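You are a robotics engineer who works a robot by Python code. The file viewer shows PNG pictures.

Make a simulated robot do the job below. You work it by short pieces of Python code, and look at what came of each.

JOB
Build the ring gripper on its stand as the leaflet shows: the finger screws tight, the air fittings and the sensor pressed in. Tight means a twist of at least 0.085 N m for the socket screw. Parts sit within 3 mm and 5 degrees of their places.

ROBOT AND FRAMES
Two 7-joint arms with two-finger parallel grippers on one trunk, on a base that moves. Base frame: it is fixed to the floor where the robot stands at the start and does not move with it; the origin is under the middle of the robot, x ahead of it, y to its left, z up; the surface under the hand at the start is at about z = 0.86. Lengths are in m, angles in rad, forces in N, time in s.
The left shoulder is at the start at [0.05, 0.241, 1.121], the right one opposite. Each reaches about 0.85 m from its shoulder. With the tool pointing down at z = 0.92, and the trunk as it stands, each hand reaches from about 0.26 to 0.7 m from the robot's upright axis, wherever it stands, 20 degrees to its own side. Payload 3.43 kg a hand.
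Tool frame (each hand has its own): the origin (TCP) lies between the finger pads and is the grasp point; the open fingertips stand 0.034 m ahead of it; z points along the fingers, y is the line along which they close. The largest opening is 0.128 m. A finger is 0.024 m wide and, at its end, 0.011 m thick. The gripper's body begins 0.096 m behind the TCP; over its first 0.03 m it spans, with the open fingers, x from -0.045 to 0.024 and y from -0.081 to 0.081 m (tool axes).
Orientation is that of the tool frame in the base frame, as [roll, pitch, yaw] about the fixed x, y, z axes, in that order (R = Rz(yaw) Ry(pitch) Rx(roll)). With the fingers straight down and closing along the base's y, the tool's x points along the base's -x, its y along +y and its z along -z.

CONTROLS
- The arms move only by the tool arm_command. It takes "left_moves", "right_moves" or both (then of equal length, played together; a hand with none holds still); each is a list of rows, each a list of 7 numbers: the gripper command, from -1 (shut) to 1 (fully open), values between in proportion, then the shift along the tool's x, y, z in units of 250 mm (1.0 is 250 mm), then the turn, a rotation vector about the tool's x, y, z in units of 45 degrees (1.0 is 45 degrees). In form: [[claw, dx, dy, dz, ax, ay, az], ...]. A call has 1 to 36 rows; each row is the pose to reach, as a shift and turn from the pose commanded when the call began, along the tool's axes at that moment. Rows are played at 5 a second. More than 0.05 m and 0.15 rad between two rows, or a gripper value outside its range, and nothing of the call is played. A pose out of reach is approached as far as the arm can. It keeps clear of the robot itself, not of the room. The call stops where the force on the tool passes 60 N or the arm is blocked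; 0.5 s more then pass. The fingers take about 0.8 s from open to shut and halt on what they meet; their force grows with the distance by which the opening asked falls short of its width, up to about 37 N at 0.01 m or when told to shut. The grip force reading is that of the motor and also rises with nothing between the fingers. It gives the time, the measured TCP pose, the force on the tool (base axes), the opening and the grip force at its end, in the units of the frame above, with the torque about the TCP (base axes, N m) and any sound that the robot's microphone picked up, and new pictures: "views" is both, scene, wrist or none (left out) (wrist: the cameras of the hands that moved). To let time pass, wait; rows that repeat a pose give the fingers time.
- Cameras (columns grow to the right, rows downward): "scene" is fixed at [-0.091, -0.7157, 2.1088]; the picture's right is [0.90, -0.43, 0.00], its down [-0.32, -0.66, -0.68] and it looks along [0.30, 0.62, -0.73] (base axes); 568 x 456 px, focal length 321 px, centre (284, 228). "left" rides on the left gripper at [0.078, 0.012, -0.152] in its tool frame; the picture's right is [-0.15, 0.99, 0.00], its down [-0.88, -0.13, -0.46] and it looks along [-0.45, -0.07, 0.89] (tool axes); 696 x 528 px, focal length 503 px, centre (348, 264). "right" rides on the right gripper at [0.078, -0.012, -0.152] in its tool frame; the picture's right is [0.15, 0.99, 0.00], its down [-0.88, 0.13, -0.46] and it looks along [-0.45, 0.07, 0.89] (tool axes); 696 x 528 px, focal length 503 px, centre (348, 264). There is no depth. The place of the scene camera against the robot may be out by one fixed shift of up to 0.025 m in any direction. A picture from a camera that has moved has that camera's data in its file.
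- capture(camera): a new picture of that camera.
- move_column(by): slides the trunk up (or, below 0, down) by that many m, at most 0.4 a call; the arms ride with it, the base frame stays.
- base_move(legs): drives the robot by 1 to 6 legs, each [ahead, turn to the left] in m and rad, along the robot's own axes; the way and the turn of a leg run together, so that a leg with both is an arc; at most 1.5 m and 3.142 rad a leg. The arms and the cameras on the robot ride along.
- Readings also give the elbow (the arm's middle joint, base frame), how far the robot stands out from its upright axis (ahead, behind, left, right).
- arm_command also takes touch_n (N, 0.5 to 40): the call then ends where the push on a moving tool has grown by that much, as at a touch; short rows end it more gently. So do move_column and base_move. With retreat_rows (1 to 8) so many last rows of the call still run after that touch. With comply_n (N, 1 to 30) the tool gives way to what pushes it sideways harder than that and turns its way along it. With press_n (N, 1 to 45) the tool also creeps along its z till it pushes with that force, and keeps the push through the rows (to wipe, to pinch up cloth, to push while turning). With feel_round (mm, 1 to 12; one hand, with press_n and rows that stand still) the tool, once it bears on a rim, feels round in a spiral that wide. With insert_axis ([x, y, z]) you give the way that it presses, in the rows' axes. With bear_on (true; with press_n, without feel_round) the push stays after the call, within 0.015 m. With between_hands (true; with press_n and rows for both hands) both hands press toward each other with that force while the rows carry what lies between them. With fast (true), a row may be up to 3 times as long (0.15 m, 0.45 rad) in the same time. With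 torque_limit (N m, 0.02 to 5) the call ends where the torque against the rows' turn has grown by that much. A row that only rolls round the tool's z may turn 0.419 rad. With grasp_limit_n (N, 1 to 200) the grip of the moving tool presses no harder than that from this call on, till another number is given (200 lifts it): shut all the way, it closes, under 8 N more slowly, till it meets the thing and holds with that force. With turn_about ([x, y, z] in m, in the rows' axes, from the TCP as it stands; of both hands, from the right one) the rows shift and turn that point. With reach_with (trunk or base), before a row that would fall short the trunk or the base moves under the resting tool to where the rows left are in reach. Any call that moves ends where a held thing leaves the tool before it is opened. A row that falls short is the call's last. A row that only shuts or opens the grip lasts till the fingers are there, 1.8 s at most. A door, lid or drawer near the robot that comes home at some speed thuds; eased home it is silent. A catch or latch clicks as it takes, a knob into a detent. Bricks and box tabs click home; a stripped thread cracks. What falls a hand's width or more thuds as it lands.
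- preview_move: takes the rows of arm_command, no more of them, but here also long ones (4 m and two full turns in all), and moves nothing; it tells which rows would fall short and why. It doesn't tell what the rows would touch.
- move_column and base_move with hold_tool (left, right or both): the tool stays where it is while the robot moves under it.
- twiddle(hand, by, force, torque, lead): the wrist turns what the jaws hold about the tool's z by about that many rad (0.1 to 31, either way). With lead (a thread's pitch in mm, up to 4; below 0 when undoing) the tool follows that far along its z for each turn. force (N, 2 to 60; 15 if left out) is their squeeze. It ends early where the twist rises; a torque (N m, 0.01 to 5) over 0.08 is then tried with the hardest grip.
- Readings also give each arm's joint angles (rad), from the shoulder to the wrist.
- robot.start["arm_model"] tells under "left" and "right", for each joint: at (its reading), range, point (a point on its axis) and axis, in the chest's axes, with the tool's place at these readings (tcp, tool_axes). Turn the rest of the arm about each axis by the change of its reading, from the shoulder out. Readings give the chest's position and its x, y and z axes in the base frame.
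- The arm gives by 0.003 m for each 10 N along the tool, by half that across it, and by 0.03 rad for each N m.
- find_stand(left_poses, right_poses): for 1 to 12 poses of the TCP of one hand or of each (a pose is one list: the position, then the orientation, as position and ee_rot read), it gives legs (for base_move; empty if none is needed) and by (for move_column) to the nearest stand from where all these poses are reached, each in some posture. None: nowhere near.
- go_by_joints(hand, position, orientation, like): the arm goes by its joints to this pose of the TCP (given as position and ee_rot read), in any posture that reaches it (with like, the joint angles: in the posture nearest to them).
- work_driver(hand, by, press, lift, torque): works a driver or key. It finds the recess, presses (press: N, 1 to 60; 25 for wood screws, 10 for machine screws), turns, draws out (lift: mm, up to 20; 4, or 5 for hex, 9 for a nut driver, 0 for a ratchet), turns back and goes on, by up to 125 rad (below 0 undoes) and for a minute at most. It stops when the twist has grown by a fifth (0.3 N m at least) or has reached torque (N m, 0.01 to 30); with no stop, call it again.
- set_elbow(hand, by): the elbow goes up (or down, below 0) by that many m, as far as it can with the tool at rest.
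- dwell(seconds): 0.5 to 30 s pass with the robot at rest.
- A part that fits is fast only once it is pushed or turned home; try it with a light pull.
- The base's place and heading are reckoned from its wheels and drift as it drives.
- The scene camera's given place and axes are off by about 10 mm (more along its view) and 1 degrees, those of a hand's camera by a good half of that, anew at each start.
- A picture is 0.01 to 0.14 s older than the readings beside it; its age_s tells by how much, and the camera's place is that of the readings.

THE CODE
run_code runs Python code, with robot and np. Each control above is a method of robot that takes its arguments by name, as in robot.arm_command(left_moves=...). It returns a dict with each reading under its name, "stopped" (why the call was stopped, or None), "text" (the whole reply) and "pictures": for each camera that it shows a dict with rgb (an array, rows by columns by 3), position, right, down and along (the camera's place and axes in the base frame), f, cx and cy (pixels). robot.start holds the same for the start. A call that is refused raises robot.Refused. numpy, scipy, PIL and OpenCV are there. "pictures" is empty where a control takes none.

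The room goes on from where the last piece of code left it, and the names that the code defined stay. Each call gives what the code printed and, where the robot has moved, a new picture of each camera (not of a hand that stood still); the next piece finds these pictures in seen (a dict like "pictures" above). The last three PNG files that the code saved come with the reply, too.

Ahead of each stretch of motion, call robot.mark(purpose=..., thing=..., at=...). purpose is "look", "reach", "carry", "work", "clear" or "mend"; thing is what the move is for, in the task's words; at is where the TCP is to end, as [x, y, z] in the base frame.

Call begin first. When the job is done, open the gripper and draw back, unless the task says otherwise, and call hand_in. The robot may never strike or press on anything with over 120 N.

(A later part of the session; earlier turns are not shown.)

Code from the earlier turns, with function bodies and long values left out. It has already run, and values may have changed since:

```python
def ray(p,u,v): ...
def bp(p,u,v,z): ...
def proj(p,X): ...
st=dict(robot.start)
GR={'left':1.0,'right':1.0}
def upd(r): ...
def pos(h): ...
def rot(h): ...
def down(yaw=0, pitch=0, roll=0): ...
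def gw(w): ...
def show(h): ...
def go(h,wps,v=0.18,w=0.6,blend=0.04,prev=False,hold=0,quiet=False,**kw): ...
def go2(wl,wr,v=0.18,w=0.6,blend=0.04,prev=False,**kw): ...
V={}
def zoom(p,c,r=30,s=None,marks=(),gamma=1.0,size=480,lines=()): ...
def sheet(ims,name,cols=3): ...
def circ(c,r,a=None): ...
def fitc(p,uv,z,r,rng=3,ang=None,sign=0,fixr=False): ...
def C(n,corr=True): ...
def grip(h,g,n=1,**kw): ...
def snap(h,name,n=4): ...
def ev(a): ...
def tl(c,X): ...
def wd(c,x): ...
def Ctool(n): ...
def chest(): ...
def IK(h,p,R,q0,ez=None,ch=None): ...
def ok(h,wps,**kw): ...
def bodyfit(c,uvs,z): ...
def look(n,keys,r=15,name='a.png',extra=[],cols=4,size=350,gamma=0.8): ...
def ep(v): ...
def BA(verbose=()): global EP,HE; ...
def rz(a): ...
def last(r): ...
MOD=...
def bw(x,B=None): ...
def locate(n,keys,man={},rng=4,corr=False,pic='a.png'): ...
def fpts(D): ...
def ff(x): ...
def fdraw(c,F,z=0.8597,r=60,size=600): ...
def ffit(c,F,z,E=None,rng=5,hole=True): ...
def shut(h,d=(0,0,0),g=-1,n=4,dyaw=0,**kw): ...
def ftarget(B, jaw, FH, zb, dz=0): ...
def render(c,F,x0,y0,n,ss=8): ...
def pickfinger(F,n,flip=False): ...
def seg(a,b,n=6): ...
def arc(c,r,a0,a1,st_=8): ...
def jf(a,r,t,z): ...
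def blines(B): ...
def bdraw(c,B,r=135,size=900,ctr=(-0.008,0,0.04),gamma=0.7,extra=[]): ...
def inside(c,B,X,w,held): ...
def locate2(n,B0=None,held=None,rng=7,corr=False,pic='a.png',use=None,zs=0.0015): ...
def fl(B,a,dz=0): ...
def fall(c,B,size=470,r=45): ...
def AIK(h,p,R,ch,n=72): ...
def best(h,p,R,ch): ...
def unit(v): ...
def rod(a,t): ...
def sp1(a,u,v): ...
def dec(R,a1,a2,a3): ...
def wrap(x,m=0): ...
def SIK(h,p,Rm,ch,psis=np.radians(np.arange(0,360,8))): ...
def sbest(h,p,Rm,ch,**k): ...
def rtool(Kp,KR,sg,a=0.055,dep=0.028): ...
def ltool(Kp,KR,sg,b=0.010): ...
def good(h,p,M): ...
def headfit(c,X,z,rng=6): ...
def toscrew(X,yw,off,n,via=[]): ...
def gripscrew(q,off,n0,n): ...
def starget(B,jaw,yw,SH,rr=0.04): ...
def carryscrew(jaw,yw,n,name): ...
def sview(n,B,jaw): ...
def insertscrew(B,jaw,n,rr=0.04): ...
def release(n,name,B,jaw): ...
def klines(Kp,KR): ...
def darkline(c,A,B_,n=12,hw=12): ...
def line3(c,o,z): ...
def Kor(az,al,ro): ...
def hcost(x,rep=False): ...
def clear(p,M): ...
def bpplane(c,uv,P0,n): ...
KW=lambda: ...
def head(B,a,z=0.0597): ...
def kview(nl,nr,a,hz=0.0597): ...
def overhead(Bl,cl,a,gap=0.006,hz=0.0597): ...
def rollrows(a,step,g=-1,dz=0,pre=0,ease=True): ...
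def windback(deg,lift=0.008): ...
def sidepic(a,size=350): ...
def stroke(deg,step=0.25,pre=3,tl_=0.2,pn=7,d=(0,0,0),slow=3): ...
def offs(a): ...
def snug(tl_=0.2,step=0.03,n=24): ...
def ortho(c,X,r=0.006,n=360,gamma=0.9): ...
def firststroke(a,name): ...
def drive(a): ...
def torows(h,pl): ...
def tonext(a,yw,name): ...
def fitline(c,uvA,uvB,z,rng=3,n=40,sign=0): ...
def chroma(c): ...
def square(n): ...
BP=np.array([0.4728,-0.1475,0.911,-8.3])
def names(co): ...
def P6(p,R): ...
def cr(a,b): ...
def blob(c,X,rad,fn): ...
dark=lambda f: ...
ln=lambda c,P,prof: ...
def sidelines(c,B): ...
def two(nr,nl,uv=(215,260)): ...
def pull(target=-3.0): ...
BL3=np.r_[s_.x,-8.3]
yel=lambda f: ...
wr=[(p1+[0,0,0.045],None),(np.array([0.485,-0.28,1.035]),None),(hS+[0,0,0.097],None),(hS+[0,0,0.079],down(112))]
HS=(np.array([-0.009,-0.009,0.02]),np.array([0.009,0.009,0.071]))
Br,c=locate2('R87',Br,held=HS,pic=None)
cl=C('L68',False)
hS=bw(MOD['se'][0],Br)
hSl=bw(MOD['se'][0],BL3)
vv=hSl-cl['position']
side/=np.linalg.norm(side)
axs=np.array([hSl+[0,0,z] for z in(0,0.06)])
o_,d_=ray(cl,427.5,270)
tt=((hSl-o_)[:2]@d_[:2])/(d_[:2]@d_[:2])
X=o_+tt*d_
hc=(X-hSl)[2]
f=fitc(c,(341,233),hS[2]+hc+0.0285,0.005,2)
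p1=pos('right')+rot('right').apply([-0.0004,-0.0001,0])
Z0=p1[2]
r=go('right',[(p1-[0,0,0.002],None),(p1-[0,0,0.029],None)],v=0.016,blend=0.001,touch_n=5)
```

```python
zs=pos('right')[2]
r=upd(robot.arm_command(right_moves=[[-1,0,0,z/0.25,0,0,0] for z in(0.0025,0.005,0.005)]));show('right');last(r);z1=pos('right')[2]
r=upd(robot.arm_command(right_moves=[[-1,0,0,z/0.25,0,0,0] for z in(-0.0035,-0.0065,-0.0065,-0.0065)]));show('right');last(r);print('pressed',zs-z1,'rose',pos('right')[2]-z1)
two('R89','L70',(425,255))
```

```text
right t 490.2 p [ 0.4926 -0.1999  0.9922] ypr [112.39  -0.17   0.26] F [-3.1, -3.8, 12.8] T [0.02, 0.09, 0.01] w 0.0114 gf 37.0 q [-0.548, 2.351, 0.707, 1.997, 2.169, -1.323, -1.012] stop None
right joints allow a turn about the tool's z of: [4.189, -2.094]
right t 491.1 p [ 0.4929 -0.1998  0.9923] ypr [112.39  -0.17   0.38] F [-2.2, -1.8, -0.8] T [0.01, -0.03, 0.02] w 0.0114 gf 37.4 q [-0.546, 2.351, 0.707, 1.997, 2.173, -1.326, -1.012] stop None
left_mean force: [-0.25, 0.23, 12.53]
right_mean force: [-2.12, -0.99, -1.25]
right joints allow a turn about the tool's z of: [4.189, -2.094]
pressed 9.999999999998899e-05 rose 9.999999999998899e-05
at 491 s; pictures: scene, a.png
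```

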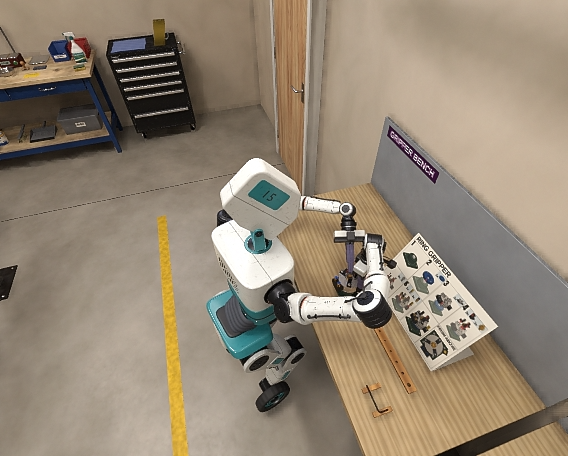

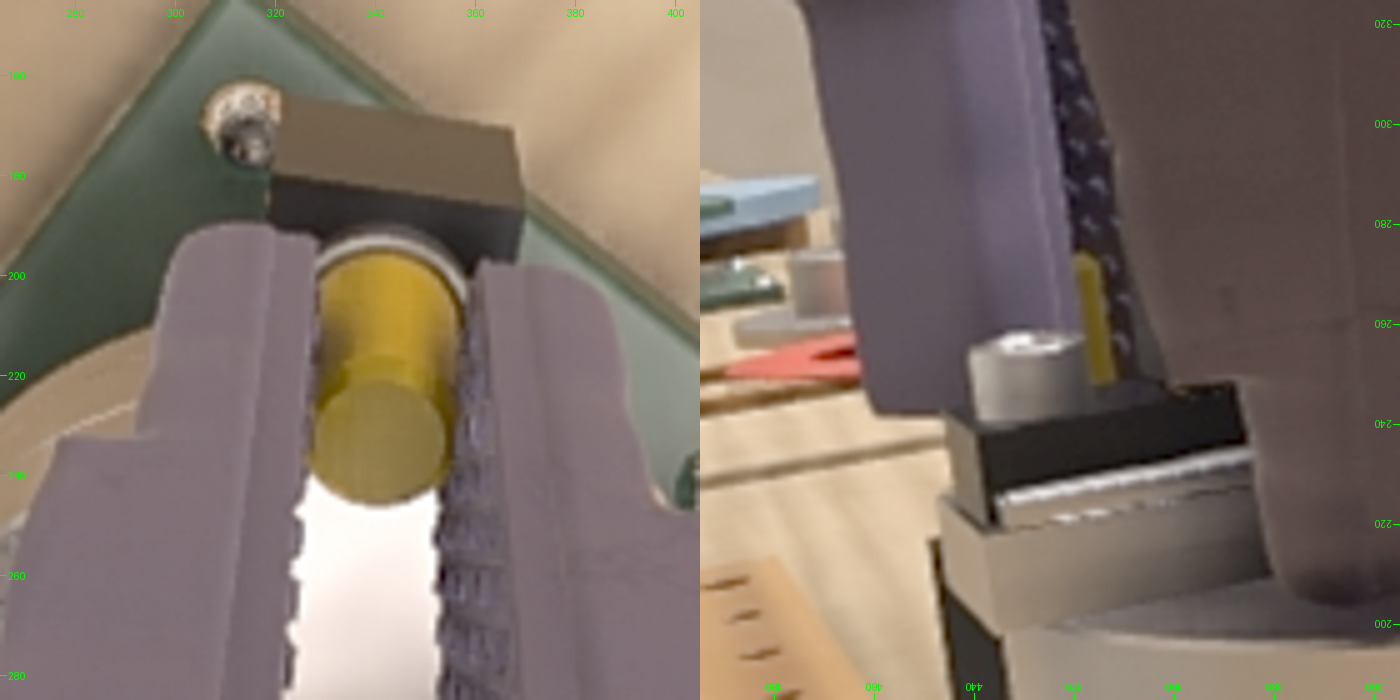

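```python
r=upd(robot.arm_command(right_moves=[[-1,0,0,-0.0012/0.25,0,0,0]]*3));show('right');last(r);print('rose',pos('right')[2]-z1)
```

```text
right t 491.8 p [ 0.4931 -0.1998  0.9925] ypr [112.39  -0.11   0.38] F [-1.2, 1.8, -6.9] T [-0.03, -0.07, 0.03] w 0.0114 gf 37.0 q [-0.545, 2.349, 0.707, 1.997, 2.173, -1.326, -1.014] stop None
left_mean force: [-0.13, 0.1, 12.39]
right_mean force: [-1.04, 1.58, -6.89]
right joints allow a turn about the tool's z of: [4.189, -2.094]
rose 0.000300000000000078
at 492 s; pictures: scene
```

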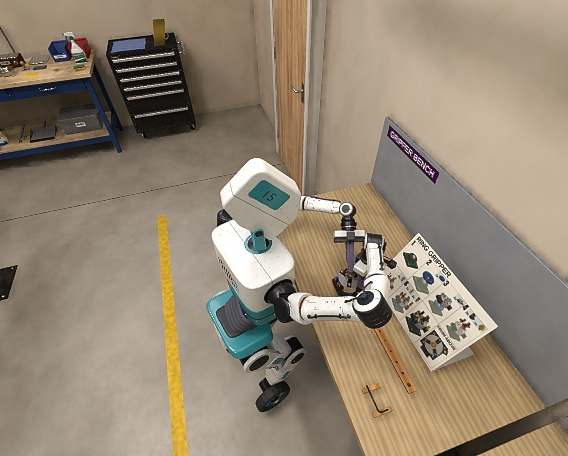

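```python
pr1=pos('right');pl1=pos('left');fin=np.array([0.42,-0.275,1.10])
wr=[(pr1+[0,0,0.05],down(112),gw(0.02)),(fin,down(45),gw(0.11))]
GR['right']=gw(0.02)
wl=[(pl1+[0,0,0.02],None,-1),(pl1+0.035*ev(65)+[0,0,0.065],None,-1),(pl1+[0.0,0.12,0.13],down(-105,42),gw(0.11))]
r=go2(wl,wr,v=0.1,w=0.7,blend=0.01,prev=True);assert 'every row is in reach' in r['text']
robot.mark(purpose='clear',thing='sensor and ring gripper',at=list(fin))
r=grip('right',gw(0.02),1);last(r)
r=go2(wl,wr,v=0.1,w=0.7,blend=0.01);last(r)
snap('right','R90');snap('left','L71')
Br,c=locate2('R90',BP,pic=None);Bl,cl=locate2('L71',BP,pic=None)
sheet([zoom(c,proj(c,Br[:3]+[0,0,0.025]),120,size=750,gamma=0.7),zoom(cl,proj(cl,Bl[:3]+[0,0,0.015]),120,size=750,gamma=0.7).rotate(180),bdraw(c,Br,120,750),bdraw(cl,Bl,120,750)],'a.png',2)
```

```text
13 every row is in reach
right t 493.6 p [ 0.4928 -0.1999  0.9924] ypr [112.39  -0.17   0.15] F [-1.2, -0.5, -0.2] T [0.0, 0.01, -0.05] w 0.0196 gf 0.1 q [-0.543, 2.347, 0.705, 2.0, 2.169, -1.323, -1.011] stop None
left_mean force: [0.2, -0.1, 12.14]
right_mean force: [0.46, -0.32, -0.76]
right joints allow a turn about the tool's z of: [4.189, -2.094]
left t 496.6 p [0.5021 0.0145 1.103 ] ypr [-104.94   40.91   -0.03] F [-0.3, 0.3, 0.7] T [0.01, -0.04, -0.01] w 0.1096 gf 0.0 q [1.695, 0.365, -1.176, 1.417, 2.15, -1.518, -0.759] stop None
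right t 496.6 p [ 0.419  -0.2735  1.1016] ypr [44.55  0.11  0.15] F [-0.5, 0.3, 0.9] T [0.01, 0.04, -0.01] w 0.1104 gf 0.0 q [0.047, 2.238, 0.442, 2.033, 2.379, -1.63, -0.019] stop None
left joints allow a turn about the tool's z of: [2.269, -4.189]
right joints allow a turn about the tool's z of: [3.316, -3.142]
R90 body [ 0.4721 -0.1458  0.9106 -8.1824] n 162 med 0.35
L71 body [ 0.4711 -0.1498  0.9134 -6.4727] n 141 med 0.37
at 497 s; pictures: scene, right, left, a.png
```

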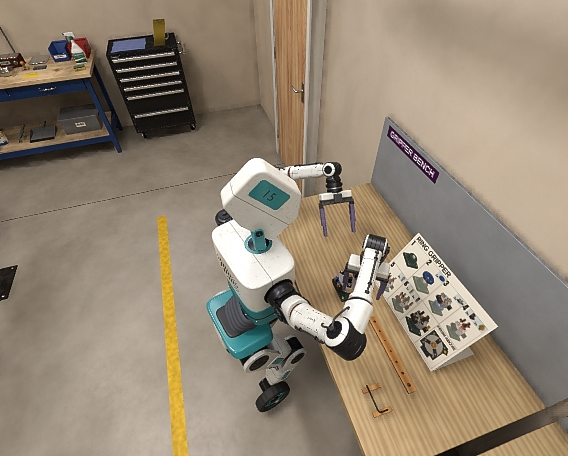

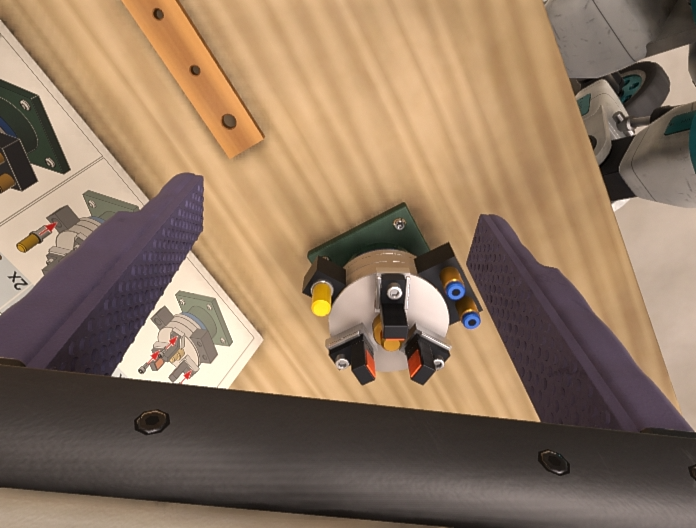

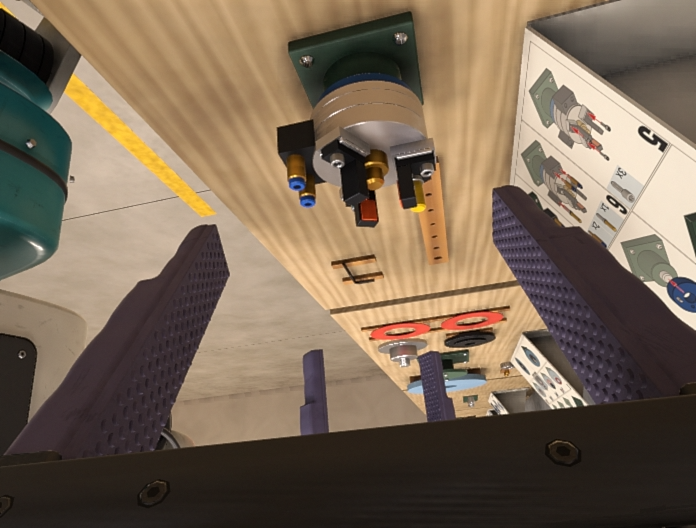

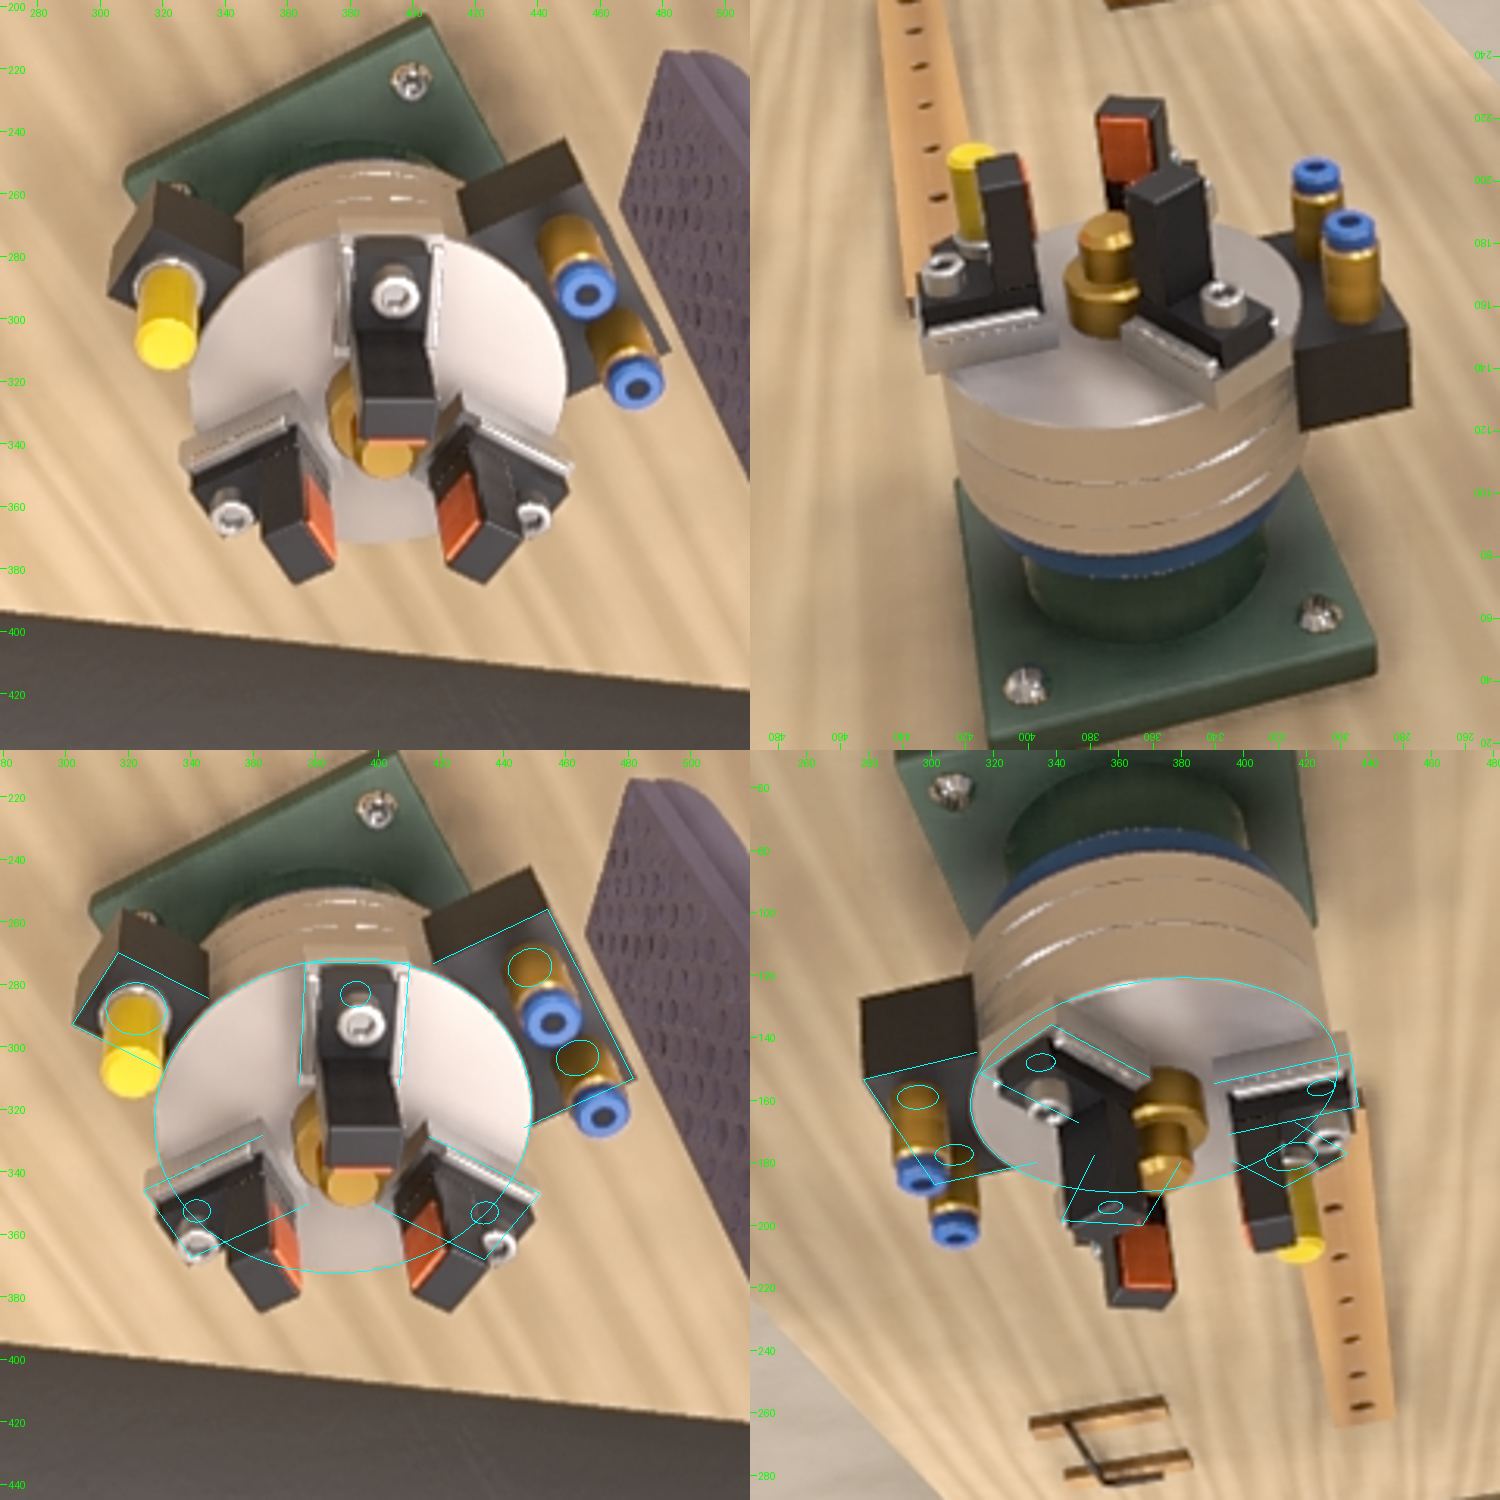

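```python
c=C('R90',False);cl=C('L71',False)
a_,m_,e=fitline(chroma(c),(314,248),(400,206),0.8595,3);a2,m2,e2=fitline(chroma(c),(409,210),(428,247),0.869,3)
print('stand edges',a_,a2,'body',Br,'dist to edges',(Br[:3]-m_)@ev(a_+90),(Br[:3]-m2)@ev(a2+90))
for k in('aL','aR'):
    X=bw(MOD[k][0],Br)+[0,0,0.0245];uv=blob(c,X,0.004,dark);print(k,'top off',bp(c,*uv,X[2])-X)
# best leaflet views of the finished picture
cands=[]
ctr=bp(C('L54',False),446,140,0.89)
for n in V:
    if V[n]['h']=='scene': continue
    cc_=C(n,False);v_=ctr-cc_['position']
    if v_@cc_['along']<=0: continue
    uv=proj(cc_,ctr)
    if 60<uv[0]<640 and 50<uv[1]<330 and not(200<uv[0]<490 and uv[1]>160): cands.append((round(np.linalg.norm(v_),3),n,uv))
cands.sort(key=lambda t:t[0]);print([(a,b) for a,b,_ in cands[:8]])
sheet([zoom(V[n],uv,int(503*0.07/d_),size=600) for d_,n,uv in cands[:4]]+[zoom(V['L54'],(445,140),70,size=600),zoom(V['L71'],(565,140),80,size=600)],'a.png',3)
```

```text
stand edges 171.91056805441502 82.35716019627351 body [ 0.4721 -0.1458  0.9106 -8.1824] dist to edges -0.0486985248898761 -0.0483866549099378
aL top off [-0.0002  0.0008  0.    ]
aR top off [-0.0001  0.0007  0.    ]
[(np.float64(0.342), 'R25'), (np.float64(0.437), 'R1'), (np.float64(0.692), 'L71'), (np.float64(0.708), 'L54')]
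at 497 s; pictures: a.png
```

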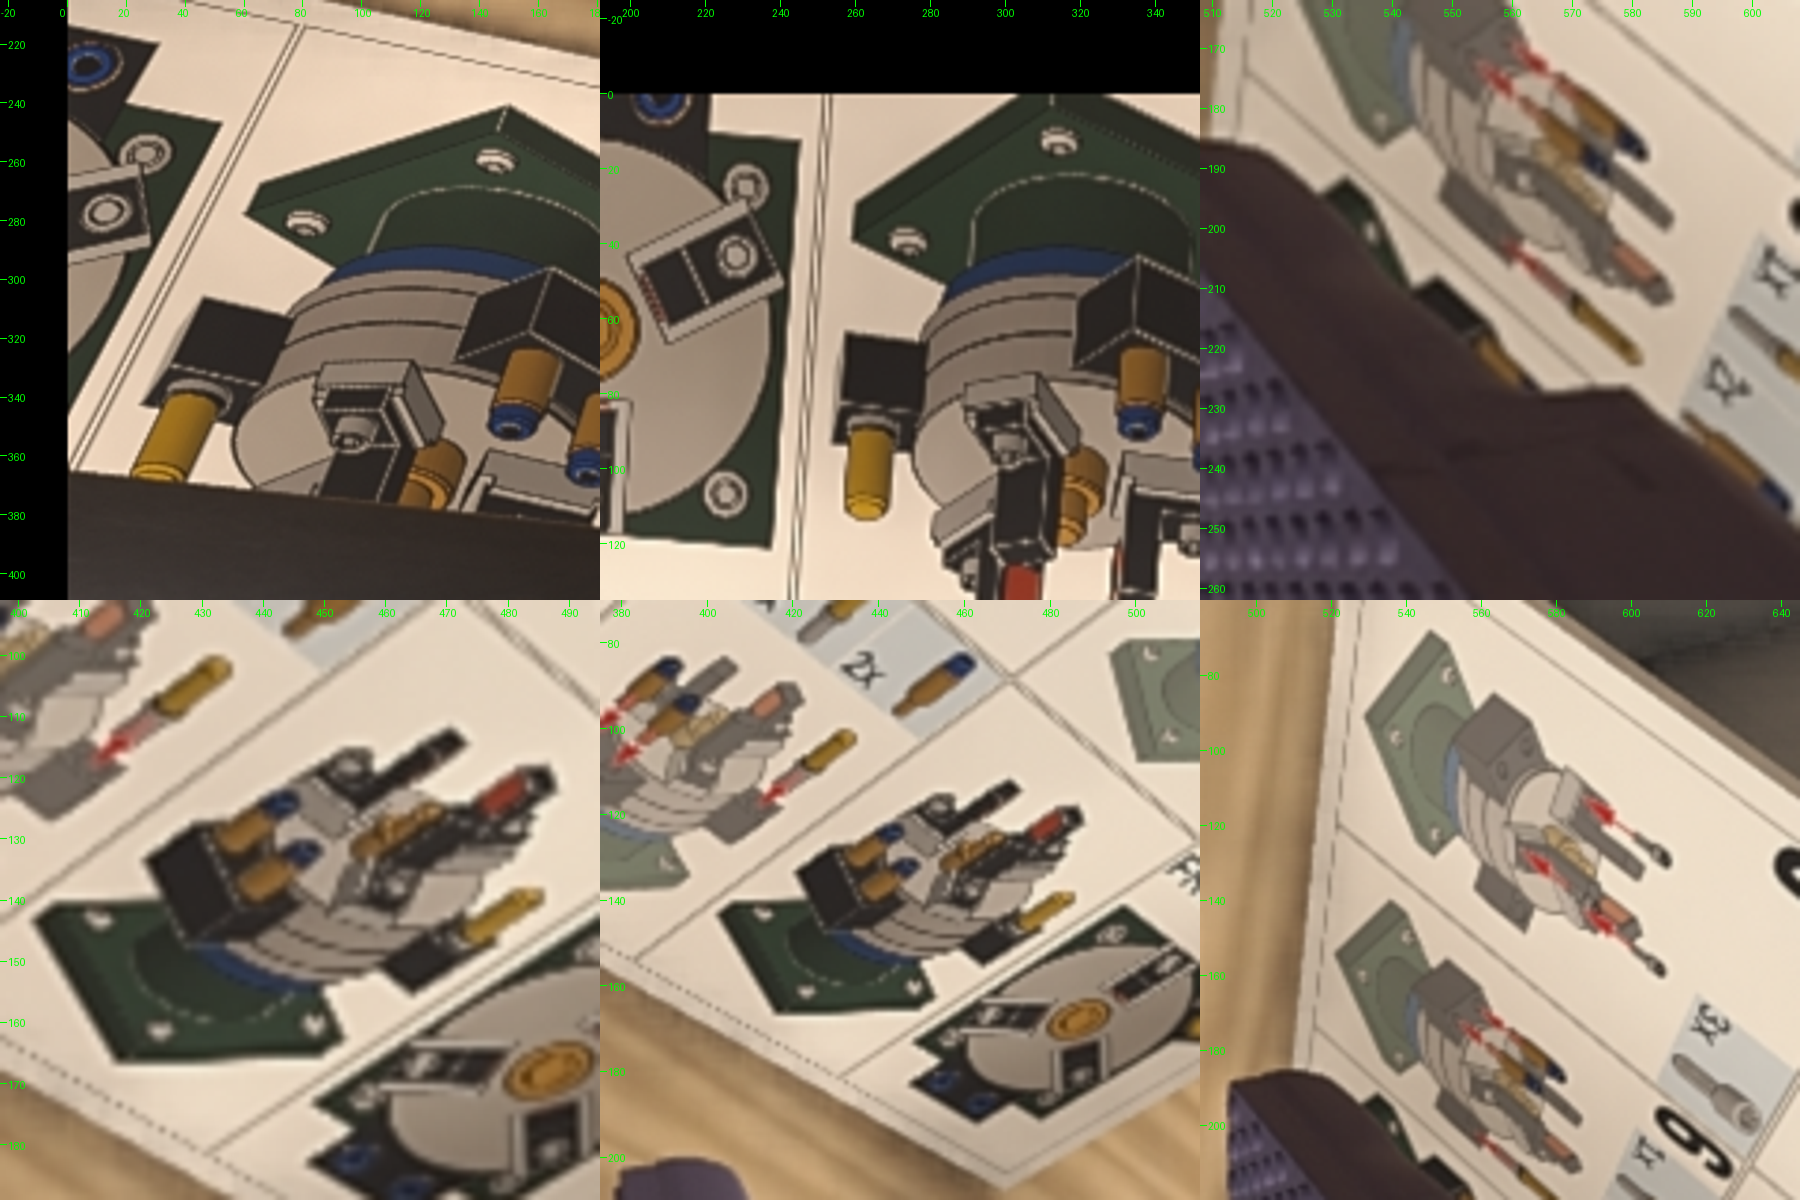

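Request:
hand_in()

```text
Handed in.
```

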